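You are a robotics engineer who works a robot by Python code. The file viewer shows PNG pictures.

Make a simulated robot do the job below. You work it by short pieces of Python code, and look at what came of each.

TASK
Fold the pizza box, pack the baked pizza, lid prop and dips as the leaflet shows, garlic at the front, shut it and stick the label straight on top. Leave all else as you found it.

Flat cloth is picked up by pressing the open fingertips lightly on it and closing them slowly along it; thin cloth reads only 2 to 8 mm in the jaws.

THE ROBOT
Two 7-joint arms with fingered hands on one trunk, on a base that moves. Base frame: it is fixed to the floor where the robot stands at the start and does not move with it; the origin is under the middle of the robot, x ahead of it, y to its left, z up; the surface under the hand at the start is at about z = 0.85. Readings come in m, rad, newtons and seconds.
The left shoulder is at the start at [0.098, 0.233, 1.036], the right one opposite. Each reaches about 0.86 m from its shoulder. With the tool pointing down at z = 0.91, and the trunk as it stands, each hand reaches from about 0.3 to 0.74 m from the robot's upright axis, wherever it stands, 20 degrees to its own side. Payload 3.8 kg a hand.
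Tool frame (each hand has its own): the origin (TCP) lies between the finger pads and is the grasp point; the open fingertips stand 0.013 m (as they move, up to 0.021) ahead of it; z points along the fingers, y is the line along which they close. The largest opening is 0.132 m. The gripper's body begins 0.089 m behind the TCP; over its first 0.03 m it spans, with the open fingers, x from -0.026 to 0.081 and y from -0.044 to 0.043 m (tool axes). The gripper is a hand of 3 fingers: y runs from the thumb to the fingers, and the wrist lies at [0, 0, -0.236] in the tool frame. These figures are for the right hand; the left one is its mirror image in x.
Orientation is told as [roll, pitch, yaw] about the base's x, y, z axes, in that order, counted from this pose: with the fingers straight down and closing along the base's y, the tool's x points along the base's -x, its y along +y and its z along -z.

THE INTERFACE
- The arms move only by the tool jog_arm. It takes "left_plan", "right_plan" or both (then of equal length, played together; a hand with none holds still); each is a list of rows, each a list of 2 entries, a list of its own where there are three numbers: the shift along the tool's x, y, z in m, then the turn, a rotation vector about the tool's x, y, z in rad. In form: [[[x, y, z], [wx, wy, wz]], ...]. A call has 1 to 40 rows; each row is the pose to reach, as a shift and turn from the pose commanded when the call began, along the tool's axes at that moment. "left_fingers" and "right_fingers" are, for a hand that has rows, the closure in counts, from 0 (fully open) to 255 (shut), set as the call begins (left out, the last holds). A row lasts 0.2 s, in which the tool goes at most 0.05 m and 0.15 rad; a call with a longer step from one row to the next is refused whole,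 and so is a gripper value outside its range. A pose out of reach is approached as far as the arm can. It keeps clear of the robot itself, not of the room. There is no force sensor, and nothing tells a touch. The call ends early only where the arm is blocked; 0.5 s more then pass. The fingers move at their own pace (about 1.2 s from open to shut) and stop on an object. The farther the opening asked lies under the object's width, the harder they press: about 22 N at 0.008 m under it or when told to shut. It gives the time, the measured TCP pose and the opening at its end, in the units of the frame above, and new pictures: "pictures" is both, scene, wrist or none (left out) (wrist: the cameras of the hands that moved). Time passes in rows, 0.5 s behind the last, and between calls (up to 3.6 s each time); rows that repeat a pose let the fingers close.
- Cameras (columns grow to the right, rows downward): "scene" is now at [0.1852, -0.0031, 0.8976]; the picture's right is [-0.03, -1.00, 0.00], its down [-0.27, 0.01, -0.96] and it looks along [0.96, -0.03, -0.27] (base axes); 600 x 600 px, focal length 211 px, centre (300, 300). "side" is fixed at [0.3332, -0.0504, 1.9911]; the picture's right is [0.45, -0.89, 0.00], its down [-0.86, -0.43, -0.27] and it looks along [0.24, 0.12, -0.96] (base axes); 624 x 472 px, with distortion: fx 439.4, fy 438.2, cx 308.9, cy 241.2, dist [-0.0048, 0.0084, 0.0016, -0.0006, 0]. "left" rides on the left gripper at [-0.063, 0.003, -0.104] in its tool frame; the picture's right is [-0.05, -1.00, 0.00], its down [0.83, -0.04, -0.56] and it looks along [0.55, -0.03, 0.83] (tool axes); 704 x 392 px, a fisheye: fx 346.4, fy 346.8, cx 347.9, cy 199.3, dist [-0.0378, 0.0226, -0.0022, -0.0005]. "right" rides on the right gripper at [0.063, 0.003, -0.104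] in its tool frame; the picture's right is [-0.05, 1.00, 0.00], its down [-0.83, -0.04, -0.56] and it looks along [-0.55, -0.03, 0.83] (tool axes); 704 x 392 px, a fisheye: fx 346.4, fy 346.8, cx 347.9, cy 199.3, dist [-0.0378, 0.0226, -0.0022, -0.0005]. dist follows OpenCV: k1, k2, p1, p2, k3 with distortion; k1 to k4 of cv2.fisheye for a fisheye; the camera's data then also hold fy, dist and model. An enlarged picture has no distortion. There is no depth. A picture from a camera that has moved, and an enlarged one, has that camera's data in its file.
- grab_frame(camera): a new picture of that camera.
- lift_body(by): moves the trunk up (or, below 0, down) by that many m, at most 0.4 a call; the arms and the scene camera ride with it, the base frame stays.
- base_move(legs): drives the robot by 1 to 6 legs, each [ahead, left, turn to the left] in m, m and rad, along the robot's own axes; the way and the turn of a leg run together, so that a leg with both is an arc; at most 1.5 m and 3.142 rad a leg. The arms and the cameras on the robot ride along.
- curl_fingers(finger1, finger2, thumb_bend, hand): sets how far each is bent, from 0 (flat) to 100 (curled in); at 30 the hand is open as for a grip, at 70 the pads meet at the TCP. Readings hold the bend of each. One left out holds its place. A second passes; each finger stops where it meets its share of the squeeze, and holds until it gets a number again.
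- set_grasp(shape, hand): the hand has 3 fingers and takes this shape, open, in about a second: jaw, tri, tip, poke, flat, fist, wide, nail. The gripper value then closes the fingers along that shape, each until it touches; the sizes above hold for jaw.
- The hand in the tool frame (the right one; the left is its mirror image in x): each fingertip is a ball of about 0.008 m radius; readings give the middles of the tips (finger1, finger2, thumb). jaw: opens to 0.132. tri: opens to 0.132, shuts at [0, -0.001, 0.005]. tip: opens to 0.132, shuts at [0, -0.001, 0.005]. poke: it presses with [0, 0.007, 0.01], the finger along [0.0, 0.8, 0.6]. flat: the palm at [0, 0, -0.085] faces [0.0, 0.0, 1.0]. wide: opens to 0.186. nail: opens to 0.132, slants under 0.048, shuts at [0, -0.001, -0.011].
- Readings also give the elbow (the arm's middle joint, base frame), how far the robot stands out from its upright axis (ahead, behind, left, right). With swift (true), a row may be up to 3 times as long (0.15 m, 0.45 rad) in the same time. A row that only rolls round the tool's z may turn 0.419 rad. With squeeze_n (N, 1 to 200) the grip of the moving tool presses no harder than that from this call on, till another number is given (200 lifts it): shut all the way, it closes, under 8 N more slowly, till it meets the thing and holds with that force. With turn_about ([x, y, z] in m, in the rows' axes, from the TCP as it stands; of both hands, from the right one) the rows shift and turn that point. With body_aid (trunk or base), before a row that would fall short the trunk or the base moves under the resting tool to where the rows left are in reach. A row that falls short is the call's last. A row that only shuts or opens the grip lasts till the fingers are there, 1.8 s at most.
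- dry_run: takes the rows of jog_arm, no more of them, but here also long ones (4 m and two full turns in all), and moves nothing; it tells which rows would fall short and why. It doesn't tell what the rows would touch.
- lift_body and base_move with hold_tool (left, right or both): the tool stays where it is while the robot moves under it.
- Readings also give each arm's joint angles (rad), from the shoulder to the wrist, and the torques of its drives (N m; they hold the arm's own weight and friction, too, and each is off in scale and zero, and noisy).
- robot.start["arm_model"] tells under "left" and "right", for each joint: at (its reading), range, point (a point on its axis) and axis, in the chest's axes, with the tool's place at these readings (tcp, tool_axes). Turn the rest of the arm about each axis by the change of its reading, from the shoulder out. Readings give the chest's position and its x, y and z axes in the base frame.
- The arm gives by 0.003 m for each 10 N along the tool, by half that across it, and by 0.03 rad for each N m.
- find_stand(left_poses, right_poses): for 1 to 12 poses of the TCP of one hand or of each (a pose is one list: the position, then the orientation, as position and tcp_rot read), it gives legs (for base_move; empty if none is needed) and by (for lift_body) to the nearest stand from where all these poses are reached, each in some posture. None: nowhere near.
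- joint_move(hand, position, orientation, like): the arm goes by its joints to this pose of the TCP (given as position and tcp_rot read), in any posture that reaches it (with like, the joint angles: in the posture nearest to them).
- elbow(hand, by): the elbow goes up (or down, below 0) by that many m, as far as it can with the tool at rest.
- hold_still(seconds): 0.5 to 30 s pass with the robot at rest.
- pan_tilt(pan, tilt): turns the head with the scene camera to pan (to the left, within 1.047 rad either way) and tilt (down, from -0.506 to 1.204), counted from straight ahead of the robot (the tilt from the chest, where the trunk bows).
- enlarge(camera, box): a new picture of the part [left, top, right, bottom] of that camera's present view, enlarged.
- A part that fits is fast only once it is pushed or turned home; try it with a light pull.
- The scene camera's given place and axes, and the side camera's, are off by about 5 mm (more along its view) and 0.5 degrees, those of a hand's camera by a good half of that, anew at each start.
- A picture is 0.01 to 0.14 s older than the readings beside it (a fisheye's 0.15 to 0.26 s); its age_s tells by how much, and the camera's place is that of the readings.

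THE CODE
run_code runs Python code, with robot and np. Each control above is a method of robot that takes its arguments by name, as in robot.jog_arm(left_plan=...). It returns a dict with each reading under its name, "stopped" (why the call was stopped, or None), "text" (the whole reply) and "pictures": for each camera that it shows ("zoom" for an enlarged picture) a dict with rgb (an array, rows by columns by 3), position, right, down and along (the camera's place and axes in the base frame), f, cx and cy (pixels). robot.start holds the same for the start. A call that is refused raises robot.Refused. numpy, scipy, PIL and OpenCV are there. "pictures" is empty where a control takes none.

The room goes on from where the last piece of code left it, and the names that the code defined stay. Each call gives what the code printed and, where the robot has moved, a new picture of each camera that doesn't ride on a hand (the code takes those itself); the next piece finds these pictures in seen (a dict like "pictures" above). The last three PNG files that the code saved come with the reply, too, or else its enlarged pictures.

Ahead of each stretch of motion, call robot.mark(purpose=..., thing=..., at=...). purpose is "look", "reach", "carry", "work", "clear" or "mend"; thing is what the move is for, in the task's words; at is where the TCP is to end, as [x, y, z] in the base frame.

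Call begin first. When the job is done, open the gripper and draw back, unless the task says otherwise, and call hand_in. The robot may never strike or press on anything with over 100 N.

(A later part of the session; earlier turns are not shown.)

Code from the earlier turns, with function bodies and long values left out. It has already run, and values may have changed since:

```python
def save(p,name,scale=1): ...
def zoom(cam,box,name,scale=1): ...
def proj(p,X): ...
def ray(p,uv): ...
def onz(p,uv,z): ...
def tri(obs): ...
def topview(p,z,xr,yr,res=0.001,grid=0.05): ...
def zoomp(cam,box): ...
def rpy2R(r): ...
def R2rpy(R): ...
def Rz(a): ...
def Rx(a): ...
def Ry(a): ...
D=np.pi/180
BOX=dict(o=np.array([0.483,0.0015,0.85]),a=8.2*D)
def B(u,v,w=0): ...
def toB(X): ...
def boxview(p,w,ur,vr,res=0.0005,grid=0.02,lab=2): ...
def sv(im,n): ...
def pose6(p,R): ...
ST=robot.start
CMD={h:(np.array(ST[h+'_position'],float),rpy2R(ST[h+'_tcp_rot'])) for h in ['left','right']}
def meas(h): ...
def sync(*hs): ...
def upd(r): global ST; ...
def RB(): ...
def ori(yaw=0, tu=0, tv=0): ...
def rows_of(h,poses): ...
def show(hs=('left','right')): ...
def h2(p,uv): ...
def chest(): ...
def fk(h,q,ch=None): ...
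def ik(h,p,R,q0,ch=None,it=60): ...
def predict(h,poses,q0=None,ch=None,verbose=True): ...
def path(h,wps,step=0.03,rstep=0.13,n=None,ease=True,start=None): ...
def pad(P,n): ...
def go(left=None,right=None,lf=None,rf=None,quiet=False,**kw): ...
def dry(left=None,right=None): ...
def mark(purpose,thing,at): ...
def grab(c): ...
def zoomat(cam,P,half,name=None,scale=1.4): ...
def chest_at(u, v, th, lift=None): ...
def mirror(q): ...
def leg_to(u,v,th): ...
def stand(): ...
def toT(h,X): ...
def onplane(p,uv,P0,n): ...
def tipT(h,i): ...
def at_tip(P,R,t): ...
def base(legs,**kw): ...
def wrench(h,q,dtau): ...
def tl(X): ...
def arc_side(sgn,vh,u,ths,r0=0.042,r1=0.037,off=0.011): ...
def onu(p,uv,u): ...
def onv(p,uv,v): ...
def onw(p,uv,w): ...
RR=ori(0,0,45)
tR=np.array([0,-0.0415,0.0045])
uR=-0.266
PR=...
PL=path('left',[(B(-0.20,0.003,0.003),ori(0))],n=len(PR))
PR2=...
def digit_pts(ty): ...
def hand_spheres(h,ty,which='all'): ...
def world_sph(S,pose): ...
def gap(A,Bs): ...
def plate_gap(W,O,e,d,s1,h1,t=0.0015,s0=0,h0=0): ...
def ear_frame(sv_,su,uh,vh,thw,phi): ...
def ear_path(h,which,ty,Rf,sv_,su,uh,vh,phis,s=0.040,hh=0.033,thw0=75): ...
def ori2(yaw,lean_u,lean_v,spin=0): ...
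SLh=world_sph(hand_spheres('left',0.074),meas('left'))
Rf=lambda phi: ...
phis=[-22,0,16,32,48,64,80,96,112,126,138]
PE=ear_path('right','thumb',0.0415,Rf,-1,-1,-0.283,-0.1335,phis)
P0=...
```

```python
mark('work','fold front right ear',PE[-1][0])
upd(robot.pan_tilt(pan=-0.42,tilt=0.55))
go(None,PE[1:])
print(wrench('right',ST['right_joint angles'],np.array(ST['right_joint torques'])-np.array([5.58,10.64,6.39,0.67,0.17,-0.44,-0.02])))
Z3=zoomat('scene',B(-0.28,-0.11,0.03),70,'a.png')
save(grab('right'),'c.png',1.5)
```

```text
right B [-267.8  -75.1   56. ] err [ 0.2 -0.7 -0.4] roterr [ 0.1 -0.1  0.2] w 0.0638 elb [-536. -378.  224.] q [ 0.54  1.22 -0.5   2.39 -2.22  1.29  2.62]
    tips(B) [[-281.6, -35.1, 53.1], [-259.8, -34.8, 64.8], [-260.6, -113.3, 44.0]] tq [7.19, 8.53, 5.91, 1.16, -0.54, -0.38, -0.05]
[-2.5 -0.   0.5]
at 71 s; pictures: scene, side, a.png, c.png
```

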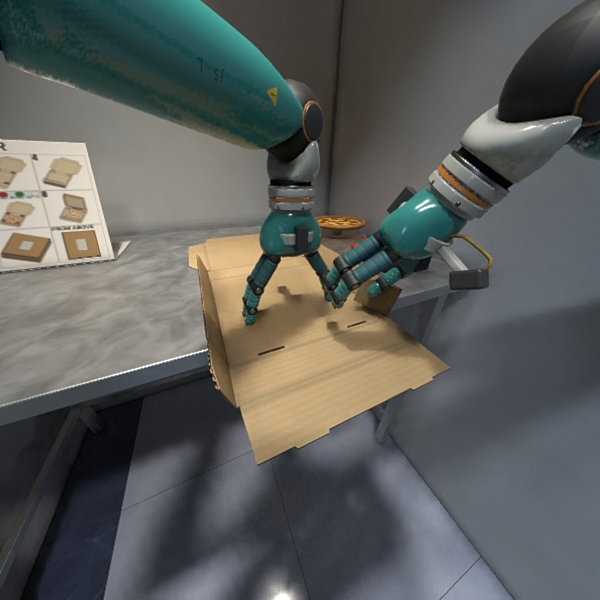

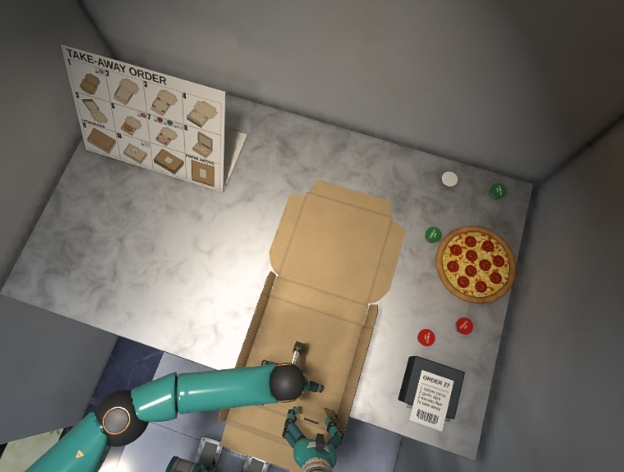

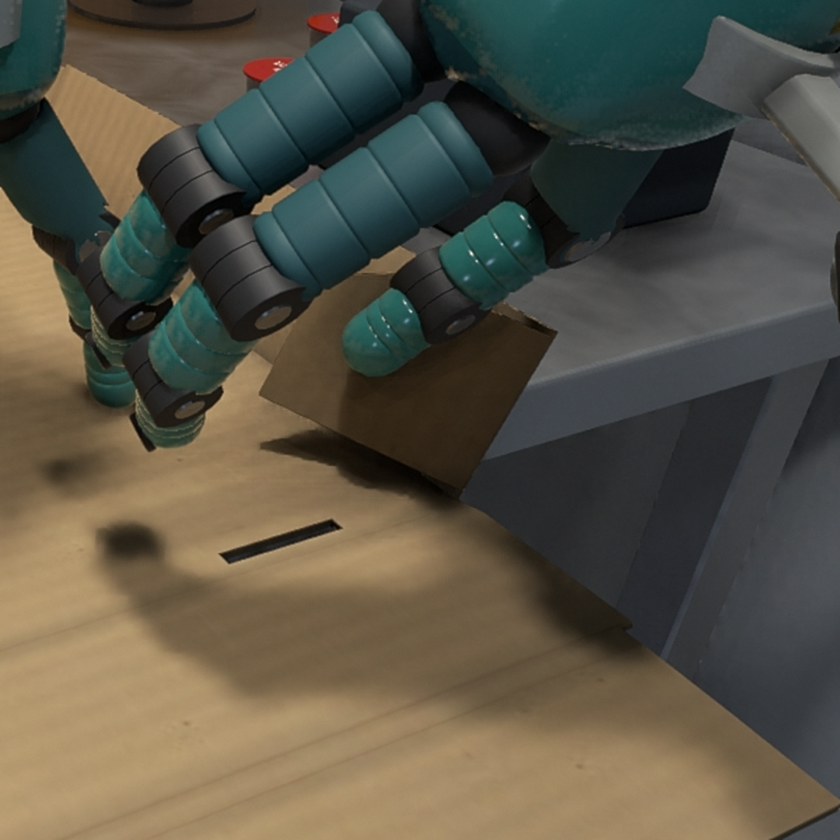

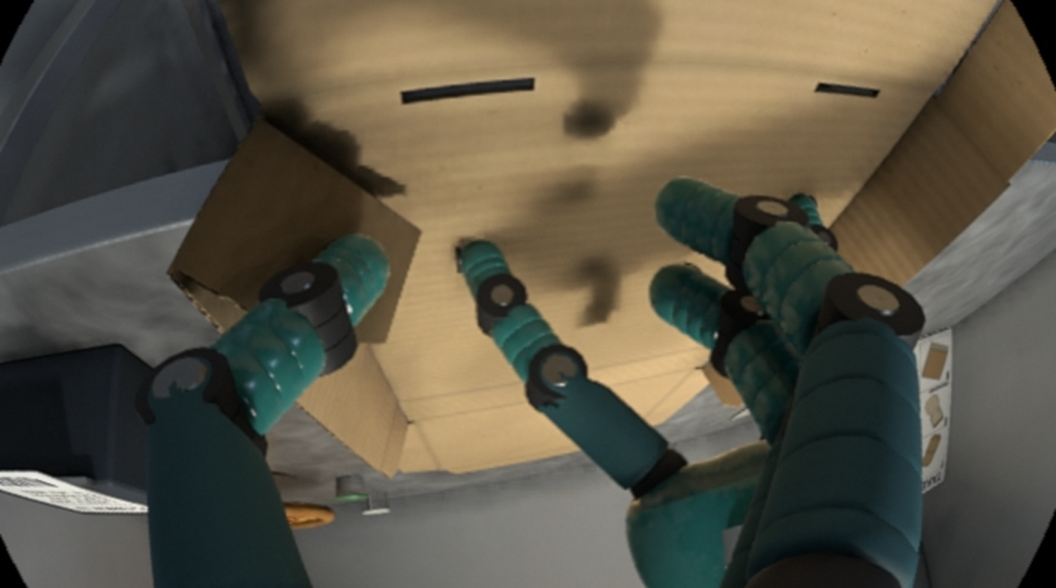

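```python
Rr=grab('right')
def tb(obs):
    X,e=tri(obs);return toB(X).round(4),round(e[0],4)
for a,b in [((260,395),(420,232)),((457,497),(264,118)),((557,332),(168,272))]:
    print(tb([(Z3,np.array(a)/1.4),(Rr,np.array(b)/1.5)]))
print('slot',onw(Z3,np.array((220,553))/1.4,0.002),onw(Rr,np.array((533,90))/1.5,0.002))
```

```text
(array([-0.2322, -0.0968,  0.0146]), 0.0004)
(array([-0.2711, -0.1408, -0.0091]), 0.0008)
(array([-0.2661, -0.1681,  0.0372]), 0.0003)
slot [-0.27509135 -0.05502703  0.002     ] [-0.27815696 -0.06043919  0.002     ]
at 71 s; pictures: none, as the robot has not moved
```

```python
Rf2=lambda phi: ori(np.interp(phi,[0,138],[30,55]),np.interp(phi,[0,138],[10,6]),np.interp(phi,[0,138],[16,8]))
PE2=ear_path('right','thumb',0.0415,Rf2,-1,1,-0.021,-0.131,phis)
Pb=[PE[-3],PE[-5],PE[-7]]
up=(PE[-8][0]+np.array([0,0,0.045]),PE[-8][1])
Pm=path('right',[up,(B(-0.24,-0.145,0.115),ori(10,10,16)),(B(-0.10,-0.145,0.11),ori(25,10,16))],start=Pb[-1],step=0.035)
Pn=path('right',[(PE2[0][0]+RB()@np.array([-0.005,-0.004,0.05]),PE2[0][1]),PE2[0]],start=Pm[-1],step=0.03)
SR=hand_spheres('right',0.0415)
def wall_gap(W,sv_,vh,thw,u0,u1):
    return plate_gap(W,np.array([u0,vh,0.001]),np.array([1.,0,0]),np.array([0,sv_*np.cos(thw*D),np.sin(thw*D)]),u1-u0,0.052)
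print('left',[round(gap(world_sph(SR,p),SLh),3) for p in Pb+Pm+Pn+PE2])
print('wall',[round(wall_gap(world_sph(SR,p),-1,-0.132,75,-0.283,-0.021),3) for p in Pb+Pm+Pn+PE2])
dry(None,Pb+Pm+Pn+PE2);predict('right',Pb+Pm+Pn+PE2);
```

```text
-22 off 0.0115 ball [ 0.012 -0.164  0.026]
32 off 0.0095 ball [ 0.018 -0.124  0.036]
80 off 0.011 ball [-0.003 -0.102  0.042]
126 off 0.013 ball [-0.034 -0.105  0.046]
left [0.041, 0.057, 0.071, 0.068, 0.07, 0.07, 0.063, 0.053, 0.049, 0.052, 0.059, 0.064, 0.07, 0.085, 0.092, 0.098, 0.099, 0.1, 0.104, 0.104, 0.097, 0.087, 0.077, 0.066, 0.056, 0.047, 0.038, 0.029, 0.027, 0.029]
wall [0.019, 0.024, 0.028, 0.035, 0.041, 0.036, 0.04, 0.051, 0.055, 0.057, 0.056, 0.054, 0.049, 0.046, 0.041, 0.035, 0.031, 0.027, 0.03, 0.03, 0.029, 0.028, 0.027, 0.027, 0.026, 0.025, 0.024, 0.023, 0.02, 0.016]
dry: every row is in reach
right maxerr 0.0001 elbow v range -0.402 -0.188 end elbow [-0.37  -0.247  0.256] q [ 1.22  0.81 -0.8   1.21 -1.85  1.53  1.16]
at 71 s; pictures: scene, side
```

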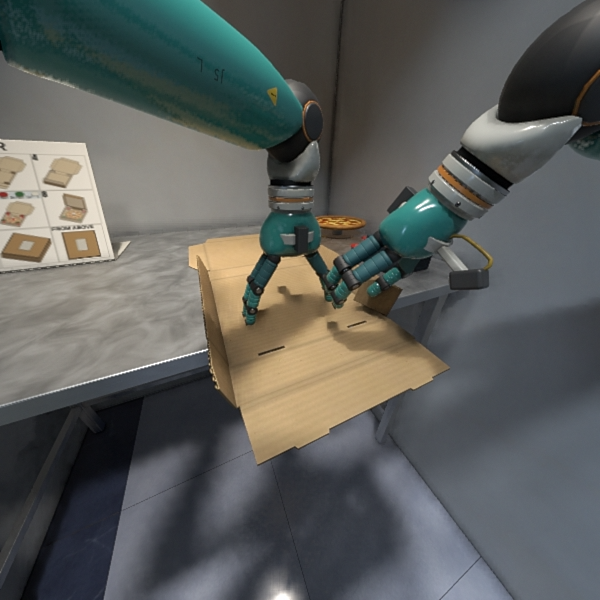

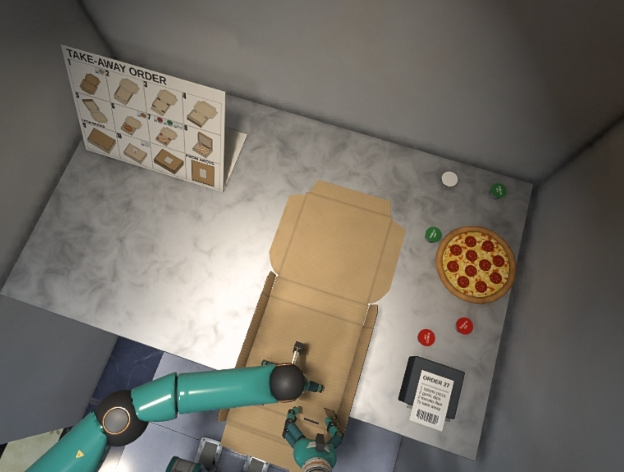

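```python
mark('reach','rear right ear',PE2[0][0])
go(None,Pb+Pm+Pn)
Z3=zoomat('scene',B(-0.28,-0.11,0.03),70,'a.png')
save(grab('right'),'c.png',1.5)
Zs=zoomat('side',B(-0.28,-0.1,0.03),45,'b.png')
```

```text
right B [ -10.1 -129.    37. ] err [-0.6  1.2 -0.4] roterr [-0.  -0.3  0.1] w 0.0644 elb [-349. -207.  264.] q [ 1.3   0.7  -0.72  0.67 -1.78  1.39  1.19]
    tips(B) [[-39.7, -98.8, 35.1], [-18.4, -88.1, 41.8], [10.3, -163.0, 27.3]] tq [16.75, 7.59, 4.07, 2.46, 0.13, -0.25, 0.07]
at 75 s; pictures: scene, side, a.png, c.png, b.png
```

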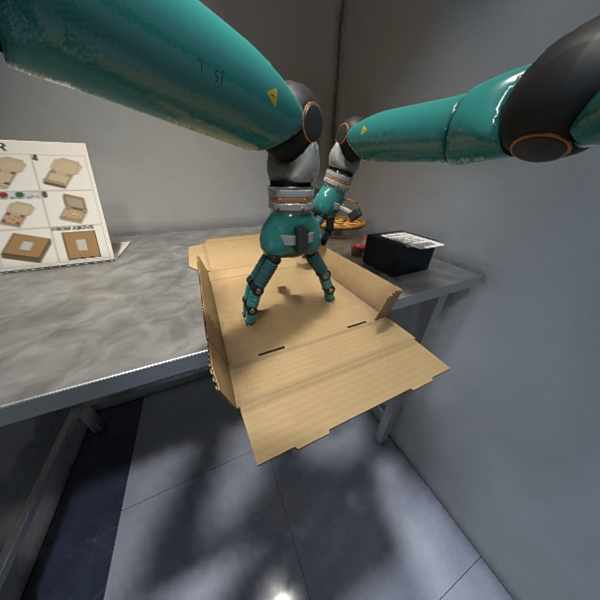

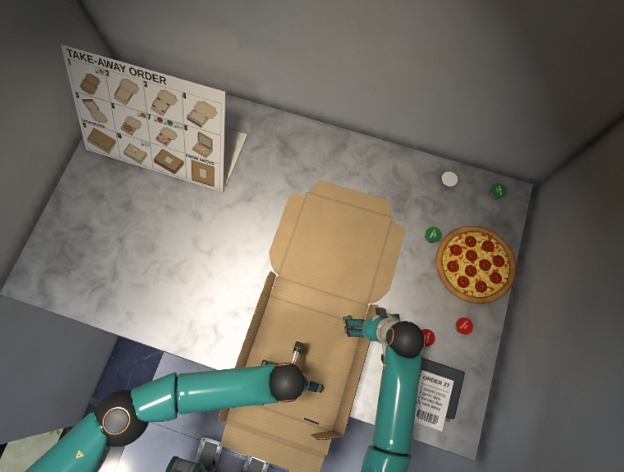

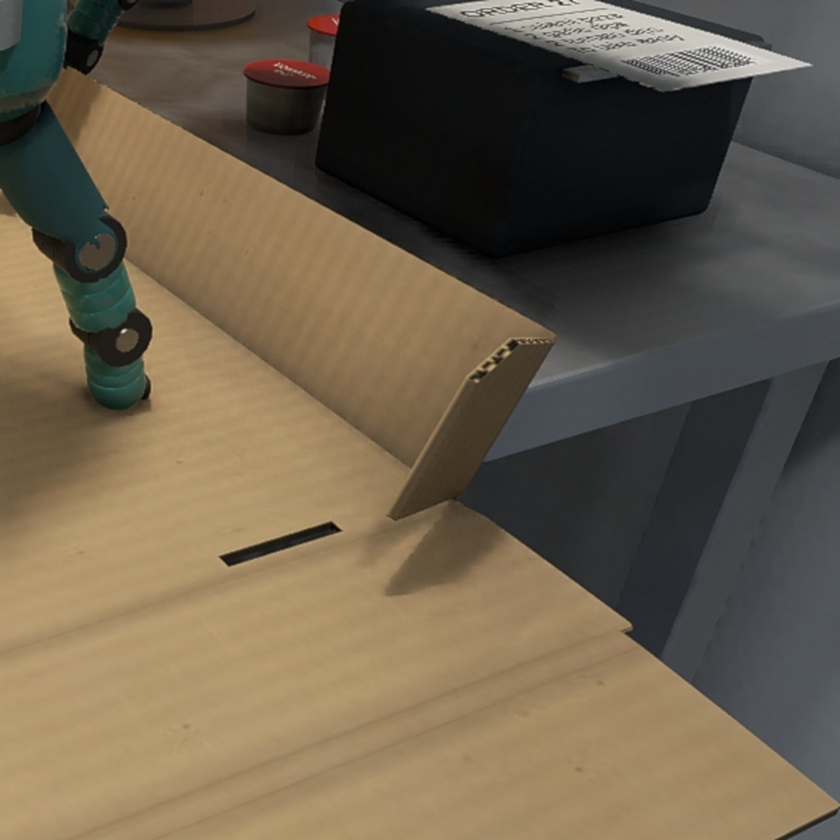

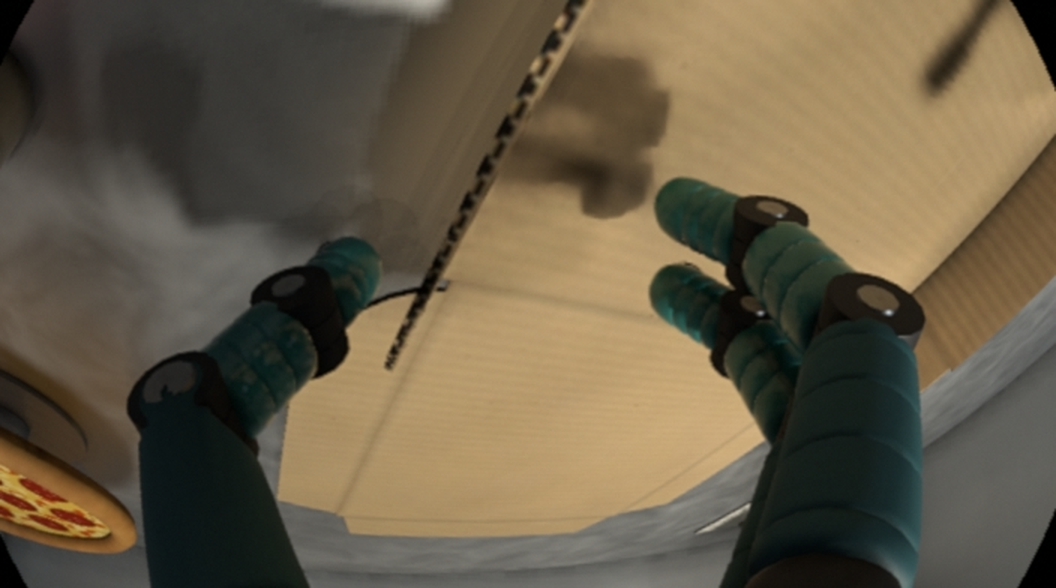

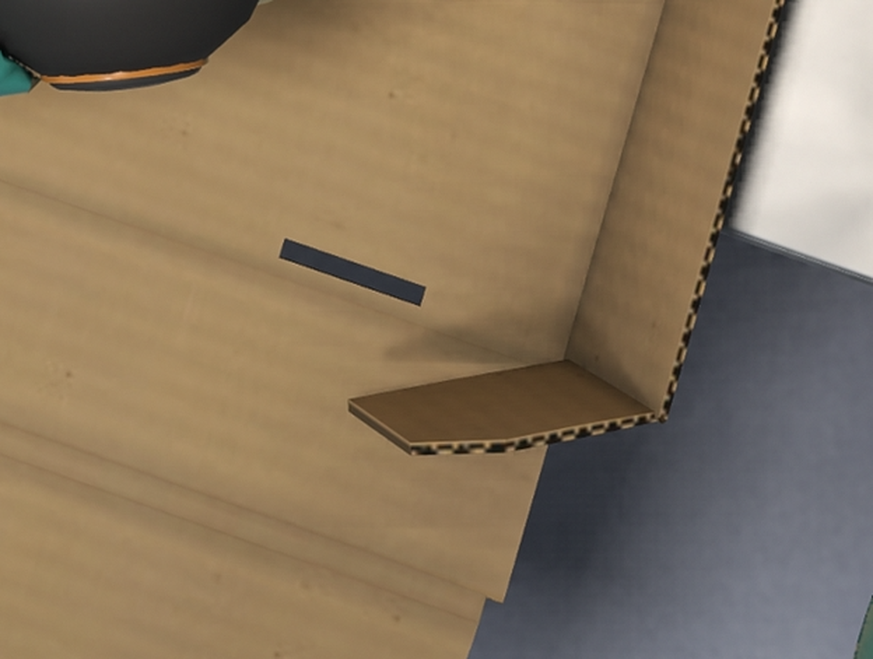

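```python
def on_sphere(p,uv,C,r,near=True):
    d=ray(p,uv);o=p['position']-B(*C);b=o@d;disc=b*b-(o@o-r*r)
    t=-b+(-1 if near else 1)*np.sqrt(max(disc,0));return toB(p['position']+t*d)
a=onw(Zs,np.array((568,358))/1.4,0.002);b=on_sphere(Zs,np.array((657,412))/1.4,a,0.051);c=on_sphere(Zs,np.array((350,401))/1.4,a,0.058)
print(a,b-a,np.degrees(np.arctan2(b[2]-a[2],a[1]-b[1])),c-a)
print(onu(Zs,np.array((657,412))/1.4,a[0])-a)
a=onw(Z3,np.array((457,497))/1.4,0.002);b=onu(Z3,np.array((553,337))/1.4,a[0]);print(a,b-a,np.degrees(np.arctan2(b[2]-a[2],a[1]-b[1])))
Rr=grab('right');print(onw(Rr,np.array((470,215))/1.5,0.05),onw(Rr,np.array((575,10))/1.5,0.05),onw(Rr,np.array((445,287))/1.5,0.002))
```

```text
[-0.27763979 -0.13346343  0.002     ] [ 0.0004805  -0.01926958  0.04721708] 67.79932123653715 [-0.02394772  0.04901256  0.0197047 ]
[ 0.         -0.01975499  0.04289856]
[-0.28005067 -0.12897368  0.002     ] [ 0.         -0.01972376  0.04545045] 66.54099834360935
[-0.03180982 -0.15407089  0.05      ] [-0.07165394 -0.15576841  0.05      ] [ 0.03546324 -0.12959027  0.002     ]
at 75 s; pictures: none, as the robot has not moved
```

```python
phis2=[0,16,32,48,64,80,96,112,126,138,146]
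PE2=ear_path('right','thumb',0.0415,Rf2,-1,1,-0.021,-0.131,phis2,thw0=67,hh=0.031)
print('left',[round(gap(world_sph(SR,p),SLh),3) for p in PE2])
mark('work','fold rear right ear',PE2[-1][0])
go(None,PE2)
save(grab('right'),'c.png',1.5)
```

```text
0 off 0.011 ball [ 0.019 -0.153  0.025]
48 off 0.0095 ball [ 0.013 -0.118  0.038]
96 off 0.0115 ball [-0.014 -0.106  0.046]
138 off 0.012 ball [-0.043 -0.116  0.046]
left [0.1, 0.091, 0.08, 0.068, 0.059, 0.05, 0.04, 0.032, 0.031, 0.034, 0.036]
right B [-81.3 -94.5  49. ] err [ 0.2  1.3 -0.2] roterr [-0.1 -0.2  0.1] w 0.0639 elb [-373. -255.  254.] q [ 1.2   0.84 -0.79  1.24 -1.84  1.53  1.15]
    tips(B) [[-120.6, -80.5, 41.9], [-106.2, -60.9, 45.9], [-48.0, -117.5, 45.2]] tq [15.56, 6.76, 5.89, 1.36, 0.13, 0.1, 0.04]
at 78 s; pictures: scene, side, c.png
```

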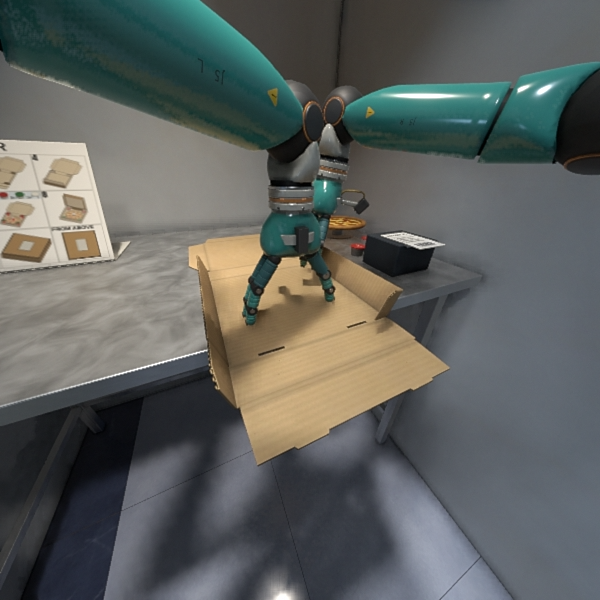

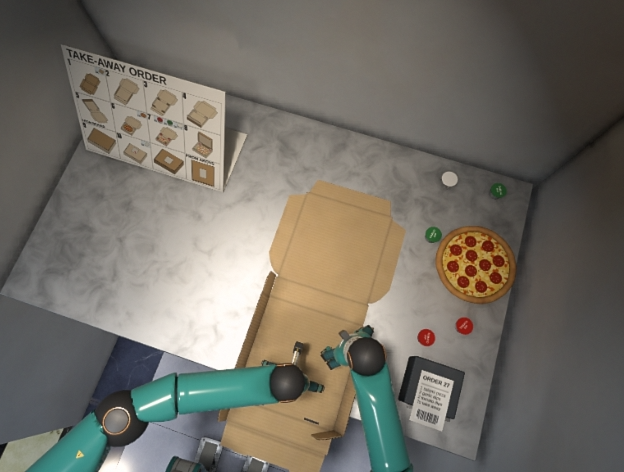

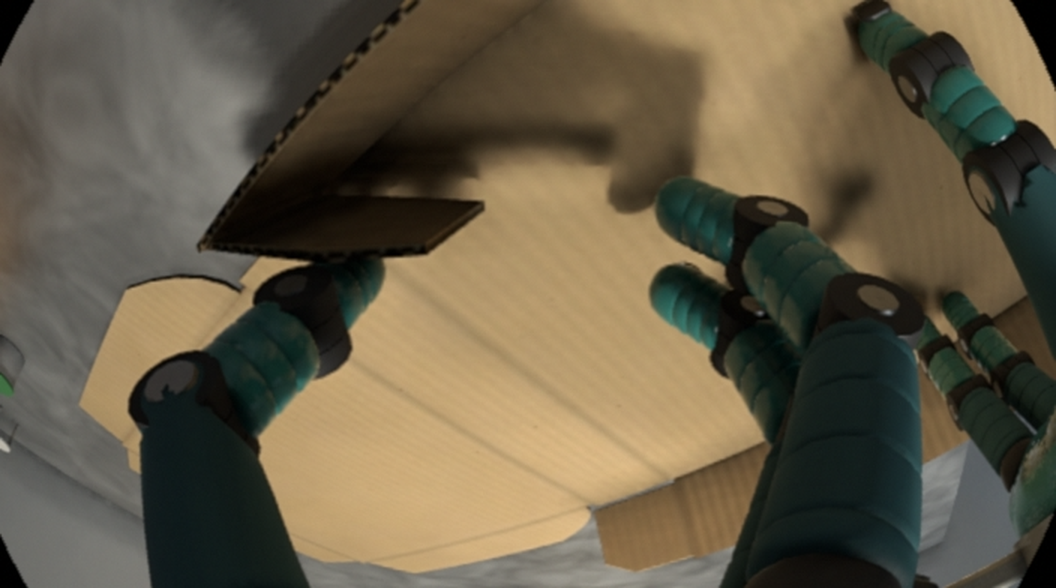

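```python
def ear_path2(h,which,t,Rf,sv_,su,uh,vh,phis,sf=lambda p:0.040,hh=0.033,thw0=75,ty=0.04):
    S=hand_spheres(h,ty,which);out=[]
    for phi in phis:
        load=np.clip(phi/55,0,1);thw=thw0+8*load*np.cos(phi*D)
        O,e,d,m=ear_frame(sv_,su,uh,vh,thw,phi);R=Rf(phi);off=0.05;s=sf(phi)
        while off>0:
            pose=at_tip(B(*(O+s*e+hh*d+off*m)),R,t)
            if plate_gap(world_sph(S,pose),O,e,d,0.055,0.048)<=0: break
            off-=0.0005
        out.append(pose)
        if phi in phis[::3]: print(phi,'off',round(off,4),'ball',np.round(O+s*e+hh*d+off*m,3))
    return out
phis=[-25,0,16,32,48,64,80,96,112,126,138,146]
sf=lambda p:np.interp(p,[0,60],[0.031,0.040])
RfA=lambda phi: ori(np.interp(phi,[0,138],[0,20]),np.interp(phi,[0,138],[0,16]),np.interp(phi,[0,138],[-22,-12]))
PA=ear_path2('left','fingers',np.array([-0.012,0.04,0.0055]),RfA,1,-1,-0.285,0.124,phis,sf,hh=0.031)
RfB=lambda phi: ori(np.interp(phi,[0,138],[-10,-50]),np.interp(phi,[0,138],[18,12]),np.interp(phi,[0,138],[-20,-10]))
PB=ear_path2('left','fingers',np.array([0.012,0.04,0.0055]),RfB,1,1,-0.022,0.126,phis,sf,hh=0.031)
HR=(B(-0.168,-0.038,0.008),ori(0,0,0.3))
SRh=world_sph(hand_spheres('right',0.074),(HR[0]+[0,0,0.006],HR[1]));SL=hand_spheres('left',0.04)
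head=np.array([[*toB(seen['scene']['position']-0.03*seen['scene']['along']),0.06]]);print(head)
for P in (PA,PB):
    print('hold',[round(gap(world_sph(SL,p),SRh),3) for p in P])
    print('head',[round(gap(world_sph(SL,p),head),3) for p in P])
    print('wall',[round(wall_gap(world_sph(SL,p),1,0.125,75,-0.285,-0.022),3) for p in P])
    predict('left',P)
Pb=[PE2[-4],PE2[-6],PE2[-8]]
PR=Pb+path('right',[(PE2[-8][0]+RB()@np.array([0.006,-0.004,0.045]),PE2[-8][1]),(B(-0.09,-0.07,0.095),ori(18,3,5)),(B(-0.165,-0.038,0.06),ori(0)),(HR[0]+[0,0,0.016],HR[1])],start=Pb[-1],step=0.03)
PL=[CMD['left']]*2+path('left',[(B(-0.203,0.01,0.06),ori(0)),(B(-0.25,0.09,0.095),ori(0,0,-12)),(PA[0][0]+RB()@np.array([0.003,0,0.045]),PA[0][1]),PA[0]],n=len(PR)-2)
print(len(PR),[round(gap(world_sph(hand_spheres('left',0.074),a),world_sph(hand_spheres('right',0.074),b)),3) for a,b in zip(PL,PR)])
print('wallL',[round(wall_gap(world_sph(hand_spheres('left',np.interp(i,[3,6],[0.074,0.04])),p),1,0.125,75,-0.343,0.03),3) for i,p in enumerate(PL)])
print('wallR',[round(wall_gap(world_sph(hand_spheres('right',np.interp(i,[3,6],[0.04,0.074])),p),-1,-0.132,67,-0.283,-0.02),3) for i,p in enumerate(PR)])
dry(PL+PA,PR);dry(PB)
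```

```text
-25 off 0.02 ball [-0.305  0.162  0.023]
32 off 0.01 ball [-0.321  0.12   0.033]
80 off 0.011 ball [-0.303  0.095  0.04 ]
126 off 0.011 ball [-0.27   0.098  0.043]
-25 off 0.023 ball [-0.004  0.167  0.022]
32 off 0.0095 ball [0.013 0.121 0.034]
80 off 0.011 ball [-0.004  0.097  0.04 ]
126 off 0.0115 ball [-0.036  0.1    0.043]
[[-0.502498    0.12394696  0.221157    0.06      ]]
hold [0.119, 0.108, 0.101, 0.091, 0.079, 0.067, 0.054, 0.042, 0.033, 0.029, 0.029, 0.031]
head [0.096, 0.079, 0.07, 0.06, 0.054, 0.054, 0.058, 0.063, 0.069, 0.073, 0.075, 0.079]
wall [0.026, 0.021, 0.023, 0.025, 0.027, 0.027, 0.025, 0.022, 0.02, 0.017, 0.013, 0.01]
left maxerr 0.0001 elbow v range 0.405 0.51 end elbow [-0.318  0.409  0.327] q [ 1.63  0.48 -1.43  1.84 -1.97  1.26  0.57]
hold [0.125, 0.13, 0.123, 0.112, 0.099, 0.085, 0.072, 0.056, 0.041, 0.029, 0.023, 0.022]
head [0.328, 0.338, 0.339, 0.338, 0.335, 0.329, 0.32, 0.309, 0.298, 0.288, 0.28, 0.275]
wall [0.029, 0.023, 0.02, 0.019, 0.02, 0.021, 0.021, 0.021, 0.021, 0.019, 0.015, 0.011]
left maxerr 0.0254 elbow v range 0.219 0.371 end elbow [-0.365  0.219  0.308] q [ 1.74 -0.12 -1.38  0.06 -1.45  1.24 -1.92]
13 [0.028, 0.045, 0.072, 0.078, 0.086, 0.103, 0.113, 0.107, 0.111, 0.118, 0.112, 0.11, 0.111]
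wallL [0.039, 0.039, 0.041, 0.044, 0.053, 0.049, 0.038, 0.024, 0.018, 0.02, 0.019, 0.015, 0.021]
wallR [0.026, 0.027, 0.027, 0.038, 0.048, 0.039, 0.025, 0.028, 0.029, 0.03, 0.031, 0.025, 0.016]
dry: every row is in reach
dry: left hand would fall short: row 3, 4, 5, 6, 7 (row 3: the arm is stretched; short by 0.005 m and 0.035 rad; another posture of the arm reaches the last pose; with body_aid the robot looks for a place from which the rows are in reach)
at 78 s; pictures: scene, side
```

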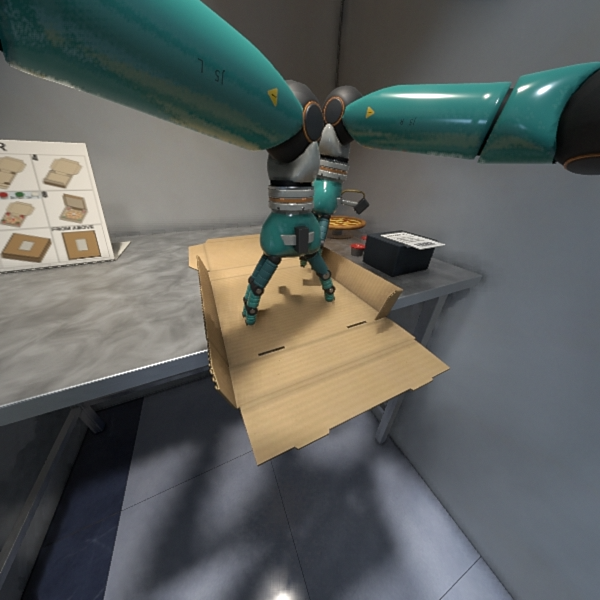

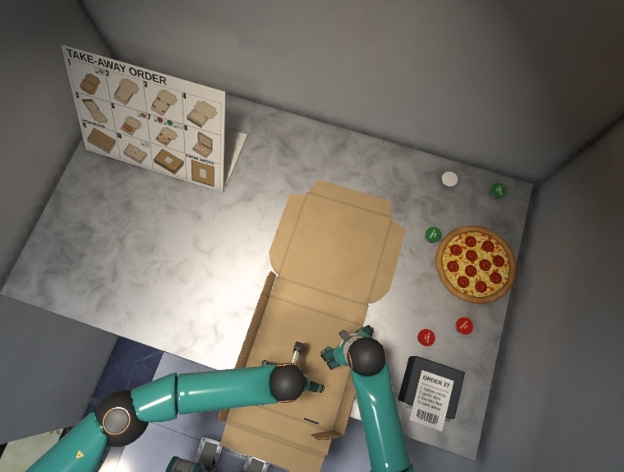

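```python
RfB=lambda phi: ori(np.interp(phi,[0,138],[-10,-50]),np.interp(phi,[0,80,138],[24,24,16]),np.interp(phi,[0,138],[-22,-14]))
PB=ear_path2('left','fingers',np.array([0.012,0.04,0.0055]),RfB,1,1,-0.022,0.126,phis,sf,hh=0.029)
print('hold',[round(gap(world_sph(SL,p),SRh),3) for p in PB]);print('wall',[round(wall_gap(world_sph(SL,p),1,0.125,75,-0.285,-0.022),3) for p in PB]);dry(PB)
mark('reach','front left ear',PA[0][0])
go(PL[:3],PR[:3],quiet=True)
go(PL[3:]+[PA[0]],PR[3:]+[HR],lf=130,rf=0)
save(grab('left'),'b.png',1.5)
mark('work','fold front left ear',PA[-1][0])
go(PA[1:])
Z3=zoomat('scene',B(-0.28,0.11,0.03),90,'a.png')
```

```text
-25 off 0.022 ball [-0.003  0.165  0.02 ]
32 off 0.01 ball [0.014 0.121 0.031]
80 off 0.0135 ball [-0.002  0.097  0.038]
126 off 0.0145 ball [-0.034  0.097  0.042]
hold [0.121, 0.126, 0.118, 0.109, 0.096, 0.082, 0.068, 0.054, 0.039, 0.027, 0.021, 0.02]
wall [0.029, 0.023, 0.018, 0.015, 0.014, 0.015, 0.017, 0.019, 0.02, 0.019, 0.015, 0.012]
dry: every row is in reach
left B [-318.5  127.    42.3] err [-1.9 -0.1 -0.6] roterr [ 0.1 -0.1  0.1] w 0.0639 elb [-342.  510.  302.] q [ 1.46  0.77 -1.36  2.05 -1.75  1.07  0.01]
    tips(B) [[-307.3, 162.1, 21.9], [-330.5, 162.4, 22.5], [-318.1, 87.5, 53.7]] tq [15.74, 3.41, 4.77, 3.61, -0.39, -0.29, -0.19]
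right B [-170.1  -36.2   13.6] err [-2.1  1.8  5.6] roterr [ 0.  -0.3  0.3] w 0.1309 elb [-380. -246.  229.] q [ 1.13  0.8  -0.88  1.56 -1.92  1.67  2.44]
    tips(B) [[-182.4, 36.8, 8.7], [-158.5, 38.3, 10.3], [-169.3, -113.1, 9.9]] tq [7.35, 2.93, 0.99, 0.15, -0.24, -0.49, 0.07]
left B [-258.8   65.    56.3] err [-1.3 -1.3  0.2] roterr [-0.1  0.  -0.1] w 0.0646 elb [-314.  407.  319.] q [ 1.62  0.48 -1.41  1.84 -1.98  1.28  0.56]
    tips(B) [[-260.3, 104.6, 42.5], [-281.3, 95.5, 37.7], [-243.9, 27.5, 64.2]] tq [15.59, 3.82, 4.41, 2.94, -0.68, -0.07, -0.22]
at 87 s; pictures: scene, side, b.png, a.png
```

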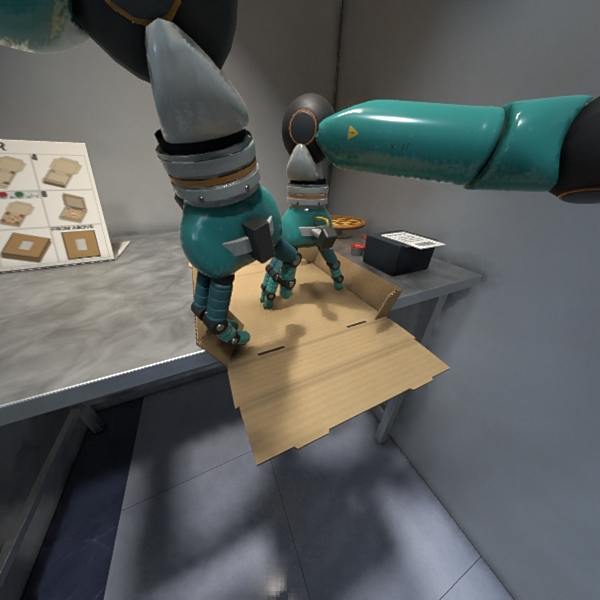

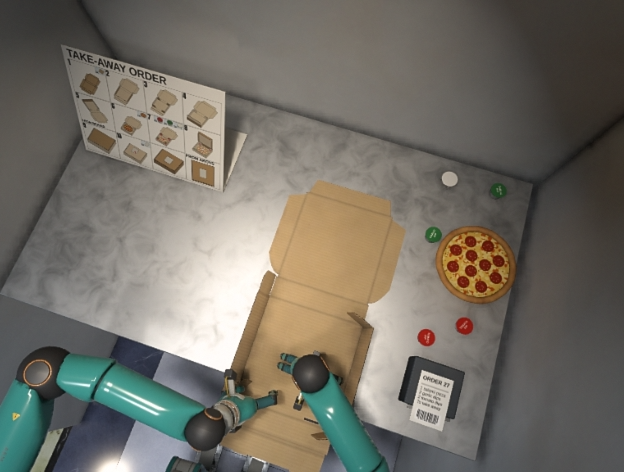

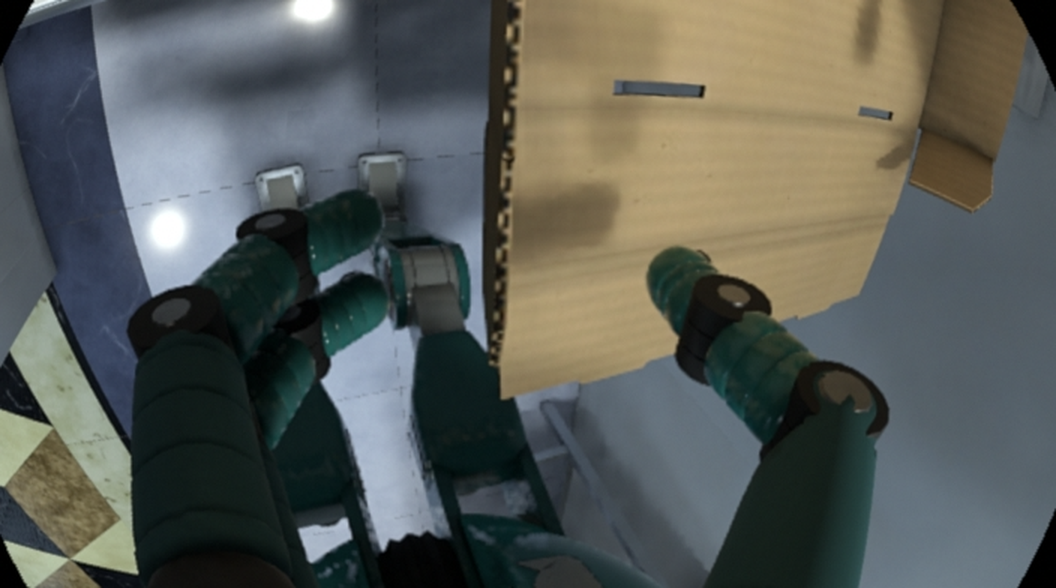

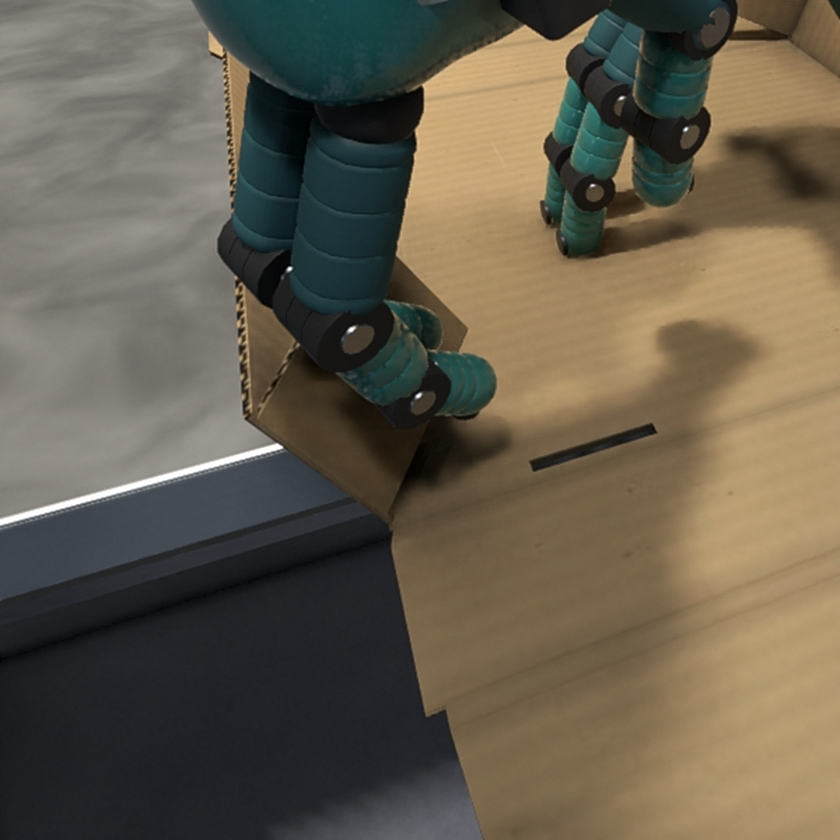

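```python
Pb=[PA[-4],PA[-6],PA[-8]]
Pm=path('left',[(PA[-8][0]+RB()@np.array([-0.006,0.004,0.045]),PA[-8][1]),(B(-0.24,0.13,0.11),ori(0,10,-20)),(B(-0.09,0.135,0.105),ori(-8,20,-22)),(PB[0][0]+RB()@np.array([-0.005,0.002,0.045]),PB[0][1]),PB[0]],start=Pb[-1],step=0.035)
print([round(gap(world_sph(SL,p),SRh),3) for p in Pb+Pm]);print([round(wall_gap(world_sph(SL,p),1,0.125,75,-0.285,0.035),3) for p in Pb+Pm])
dry(Pb+Pm+PB)
mark('reach','rear left ear',PB[0][0])
go(Pb+Pm,quiet=True)
mark('work','fold rear left ear',PB[-1][0])
go(PB[1:])
save(grab('left'),'b.png',1.5)
Z3=zoomat('scene',B(-0.2,0.05,0.03),130,'a.png')
```

```text
[0.033, 0.054, 0.079, 0.085, 0.086, 0.086, 0.086, 0.092, 0.082, 0.075, 0.074, 0.075, 0.087, 0.103, 0.122, 0.133, 0.13, 0.121]
[0.02, 0.025, 0.027, 0.038, 0.045, 0.037, 0.03, 0.033, 0.038, 0.039, 0.039, 0.037, 0.035, 0.033, 0.028, 0.023, 0.019, 0.021]
dry: every row is in reach
left B [-72.4  71.3  47.3] err [-1.5  0.3 -0.6] roterr [ 0.  -0.3 -0. ] w 0.0646 elb [-320.  359.  313.] q [ 1.63  0.32 -1.39  1.01 -1.72  1.07 -1.35]
    tips(B) [[-33.9, 89.4, 49.1], [-48.7, 105.5, 40.4], [-101.1, 42.4, 41.3]] tq [19.11, 4.16, 3.57, 2.41, -0.3, -0.1, -0.19]
at 93 s; pictures: scene, side, b.png, a.png
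```

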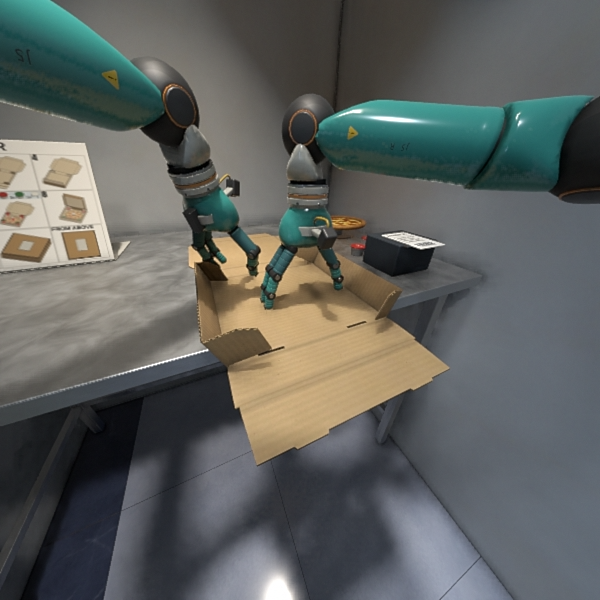

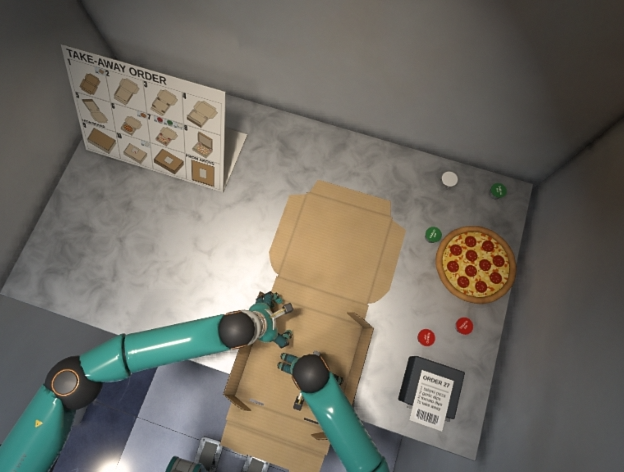

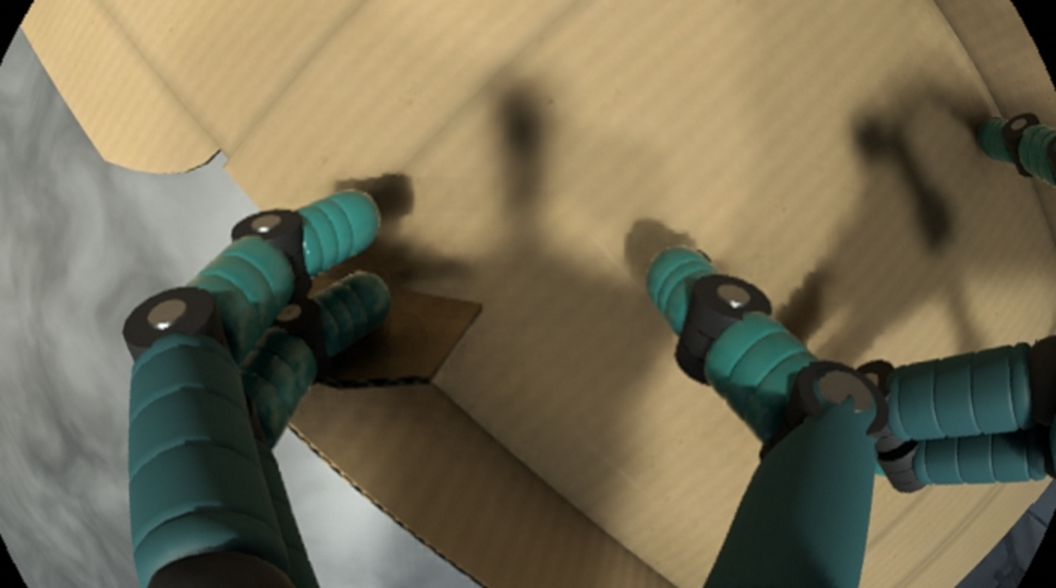

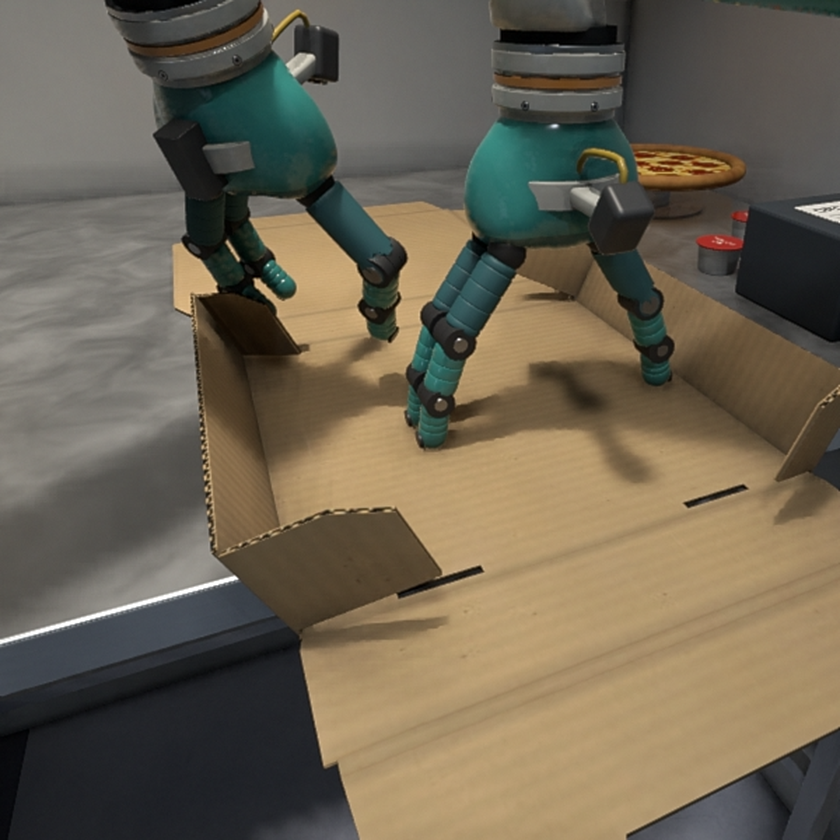

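```python
Z3=zoomat('scene',B(-0.34,0.07,0.0),95)
sv(boxview(Z3,0.002,(-0.42,-0.26),(0.0,0.16),res=0.0002,grid=0.01),'a.png')
uc=-0.287;L1=0.0555;LR=0.007;vF=-0.02
def e2(q): return np.array([-np.cos(q*D),np.sin(q*D)])
def n2(q): return np.array([-np.sin(q*D),-np.cos(q*D)])
def front_pts(q1,rho,rA=0.04,rB=0.036,oA=0.0095,oB=0.0105):
    C=np.array([uc,0.0005]);H=C+L1*e2(q1)+LR*e2(q1+rho/2)
    return C+rA*e2(q1)+oA*n2(q1),H+rB*e2(q1+rho)+oB*n2(q1+rho)
def poseB(Bp,tu,d):
    R=ori(90,tu,0);return at_tip(B(Bp[0],vF,Bp[1]),R,[0,-d/2,0.005])
def poseAB(A,Bp):
    v=Bp-A;tu=np.degrees(np.arctan2(v[1],v[0]));R=ori(90,tu,0);m=(A+Bp)/2
    return at_tip(B(m[0],vF,m[1]),R,[0,0,0.005]),np.linalg.norm(v),tu
F1=[poseB(np.array([-0.425,-0.026]),84,0.062),poseB(np.array([-0.386,-0.026]),84,0.062)]+[poseB(front_pts(q,q)[1],84,0.062) for q in (0,8,16,24,32,40,48)]
F2=[]
for q1,rho in [(58,56),(66,58),(74,60),(82,62),(90,66),(90,78),(90,90),(90,105),(90,120),(90,135)]:
    p,d,tu=poseAB(*front_pts(q1,rho));F2.append(p);print(q1,rho,round(d,4),round(tu))
HL=(B(-0.14,0.03,0.003),ori(0))
for st in [(-0.668,0.149,0),(-0.72,0.15,-18),(-0.76,0.15,-18),(-0.76,0.10,-10)]:
    ch=chest_at(*st);print(st)
    s0=(B(-0.33,-0.15,0.13),ori(30,10,0))
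    P=path('right',[(B(-0.40,-0.06,0.06),ori(80,55,0)),F1[0]],start=s0)
    o=predict('right',[s0]+P+F1+F2,ch=ch);print(np.round([x[0] for x in o[::4]],2));print(np.round([x[2] for x in o[::4]],2).tolist())
    predict('left',[HL],ch=ch)
```

```text
58 56 0.0625 86
66 58 0.0624 77
74 60 0.0623 67
82 62 0.0622 58
90 66 0.062 47
90 78 0.0608 40
90 90 0.0592 32
90 105 0.0564 21
90 120 0.053 11
90 135 0.0488 0
(-0.668, 0.149, 0)
right maxerr 0.1550 elbow v range -0.395 -0.021 end elbow [-0.377 -0.175  0.515] q [ 2.25  0.84 -2.42  2.02 -1.17  0.63  1.13]
[[ 0.83  1.55 -0.52  2.39 -1.61  1.53  2.11]
 [ 0.64  1.09 -0.23  2.48 -1.98  1.98  1.88]
 [ 0.47  0.68 -0.47  2.48 -2.83  1.98  1.32]
 [ 1.69  0.35 -2.44  2.48 -2.83  1.98  2.97]
 [ 1.54  0.11 -2.54  2.17 -2.83  1.98  2.97]
 [ 1.68  0.17 -2.54  2.27 -2.83  1.98  2.97]
 [ 1.9   0.27 -2.54  2.46 -2.83  1.98  2.97]
 [ 1.9   0.31 -2.54  2.48 -2.83  1.98  2.97]
 [ 2.33  0.75 -2.54  2.44 -2.57  0.82  2.54]]
[[-0.54, -0.4, 0.35], [-0.5, -0.35, 0.21], [-0.53, -0.27, 0.09], [-0.32, -0.08, 0.31], [-0.34, -0.02, 0.24], [-0.33, -0.03, 0.29], [-0.32, -0.04, 0.37], [-0.32, -0.05, 0.37], [-0.38, -0.15, 0.53]]
left maxerr 0.0002 elbow v range 0.216 0.216 end elbow [-0.369  0.216  0.29 ] q [ 1.69 -0.15 -1.37  0.3  -1.57  1.4  -0.79]
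(-0.72, 0.15, -18)
right maxerr 0.1495 elbow v range -0.356 0.09 end elbow [-0.502 -0.184  0.18 ] q [ 1.16  0.29 -0.66  1.46 -2.24  1.98  0.7 ]
[[ 1.25  0.96 -0.81  1.93 -1.79  1.72  1.86]
 [ 1.2   1.   -0.88  2.26 -2.06  1.65  1.86]
 [ 0.61  0.59 -0.61  2.48 -2.83  1.83  1.19]
 [-0.5  -0.37 -0.26  2.46 -2.83  0.9  -0.63]
 [-0.46  0.12 -0.51  2.   -2.5  -0.09 -0.78]
 [-0.43 -0.05 -0.43  2.07 -2.54  0.11 -0.83]
 [-0.41 -0.29 -0.37  2.21 -2.68  0.41 -0.85]
 [-0.09 -0.37 -0.15  2.22 -2.83  0.91 -0.66]
 [ 0.34 -0.37  0.17  2.15 -2.83  1.68 -0.42]]
[[-0.58, -0.35, 0.29], [-0.6, -0.35, 0.28], [-0.66, -0.27, 0.09], [-0.89, 0.09, 0.06], [-0.96, -0.04, 0.05], [-0.93, -0.0, 0.04], [-0.88, 0.06, 0.05], [-0.79, 0.05, 0.03], [-0.65, 0.0, 0.04]]
left maxerr 0.0000 elbow v range 0.267 0.267 end elbow [-0.314  0.267  0.295] q [ 1.57  0.39 -1.39  0.8  -1.57  1.38 -0.53]
(-0.76, 0.15, -18)
right maxerr 0.0737 elbow v range -0.351 -0.028 end elbow [-0.499 -0.148  0.43 ] q [ 2.03  0.41 -2.11  1.24 -0.9   0.99  0.6 ]
[[ 1.31  0.89 -0.85  1.76 -1.82  1.7   1.78]
 [ 1.25  0.94 -0.91  2.11 -2.07  1.62  1.79]
 [ 1.12  0.96 -1.13  2.42 -2.63  1.52  1.74]
 [ 2.04  0.17 -2.44  2.38 -2.83  1.7   2.97]
 [ 1.71 -0.12 -2.54  2.01 -2.83  1.98  2.97]
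 [ 1.79 -0.1  -2.54  2.03 -2.83  1.98  2.97]
 [ 1.97 -0.05 -2.54  2.11 -2.83  1.92  2.97]
 [ 2.25  0.09 -2.54  2.11 -2.83  1.32  2.97]
 [ 2.39  0.3  -2.54  1.83 -2.27  0.28  2.26]]
[[-0.6, -0.33, 0.29], [-0.62, -0.34, 0.28], [-0.64, -0.35, 0.25], [-0.49, -0.09, 0.4], [-0.49, -0.03, 0.27], [-0.49, -0.03, 0.3], [-0.49, -0.03, 0.36], [-0.5, -0.04, 0.46], [-0.53, -0.08, 0.52]]
left maxerr 0.0039 elbow v range 0.203 0.203 end elbow [-0.385  0.203  0.289] q [ 1.62  0.1  -1.37  0.12 -1.52  1.4  -0.93]
(-0.76, 0.1, -10)
right maxerr 0.0627 elbow v range -0.374 -0.053 end elbow [-0.467 -0.177  0.447] q [ 2.07  0.48 -2.15  1.37 -0.91  0.92  0.77]
[[ 1.25  0.96 -0.81  1.92 -1.8   1.74  1.99]
 [ 1.23  0.97 -0.91  2.23 -2.08  1.71  2.  ]
 [ 0.79  0.69 -0.81  2.48 -2.83  1.89  1.53]
 [ 1.91  0.21 -2.39  2.42 -2.83  1.86  2.97]
 [ 1.65 -0.1  -2.54  1.97 -2.83  1.98  2.97]
 [ 1.74 -0.07 -2.54  2.01 -2.83  1.98  2.97]
 [ 1.91 -0.01 -2.54  2.12 -2.83  1.98  2.97]
 [ 2.17  0.18 -2.49  2.18 -2.83  1.45  2.95]
 [ 2.42  0.31 -2.54  1.91 -2.24  0.37  2.38]]
[[-0.56, -0.37, 0.29], [-0.56, -0.37, 0.28], [-0.61, -0.33, 0.13], [-0.45, -0.12, 0.37], [-0.47, -0.05, 0.25], [-0.46, -0.05, 0.29], [-0.46, -0.06, 0.34], [-0.47, -0.09, 0.45], [-0.5, -0.1, 0.53]]
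left maxerr 0.0108 elbow v range 0.164 0.164 end elbow [-0.417  0.164  0.288] q [ 1.62  0.13 -1.39  0.29 -1.53  1.39 -0.92]
at 93 s; pictures: a.png
```

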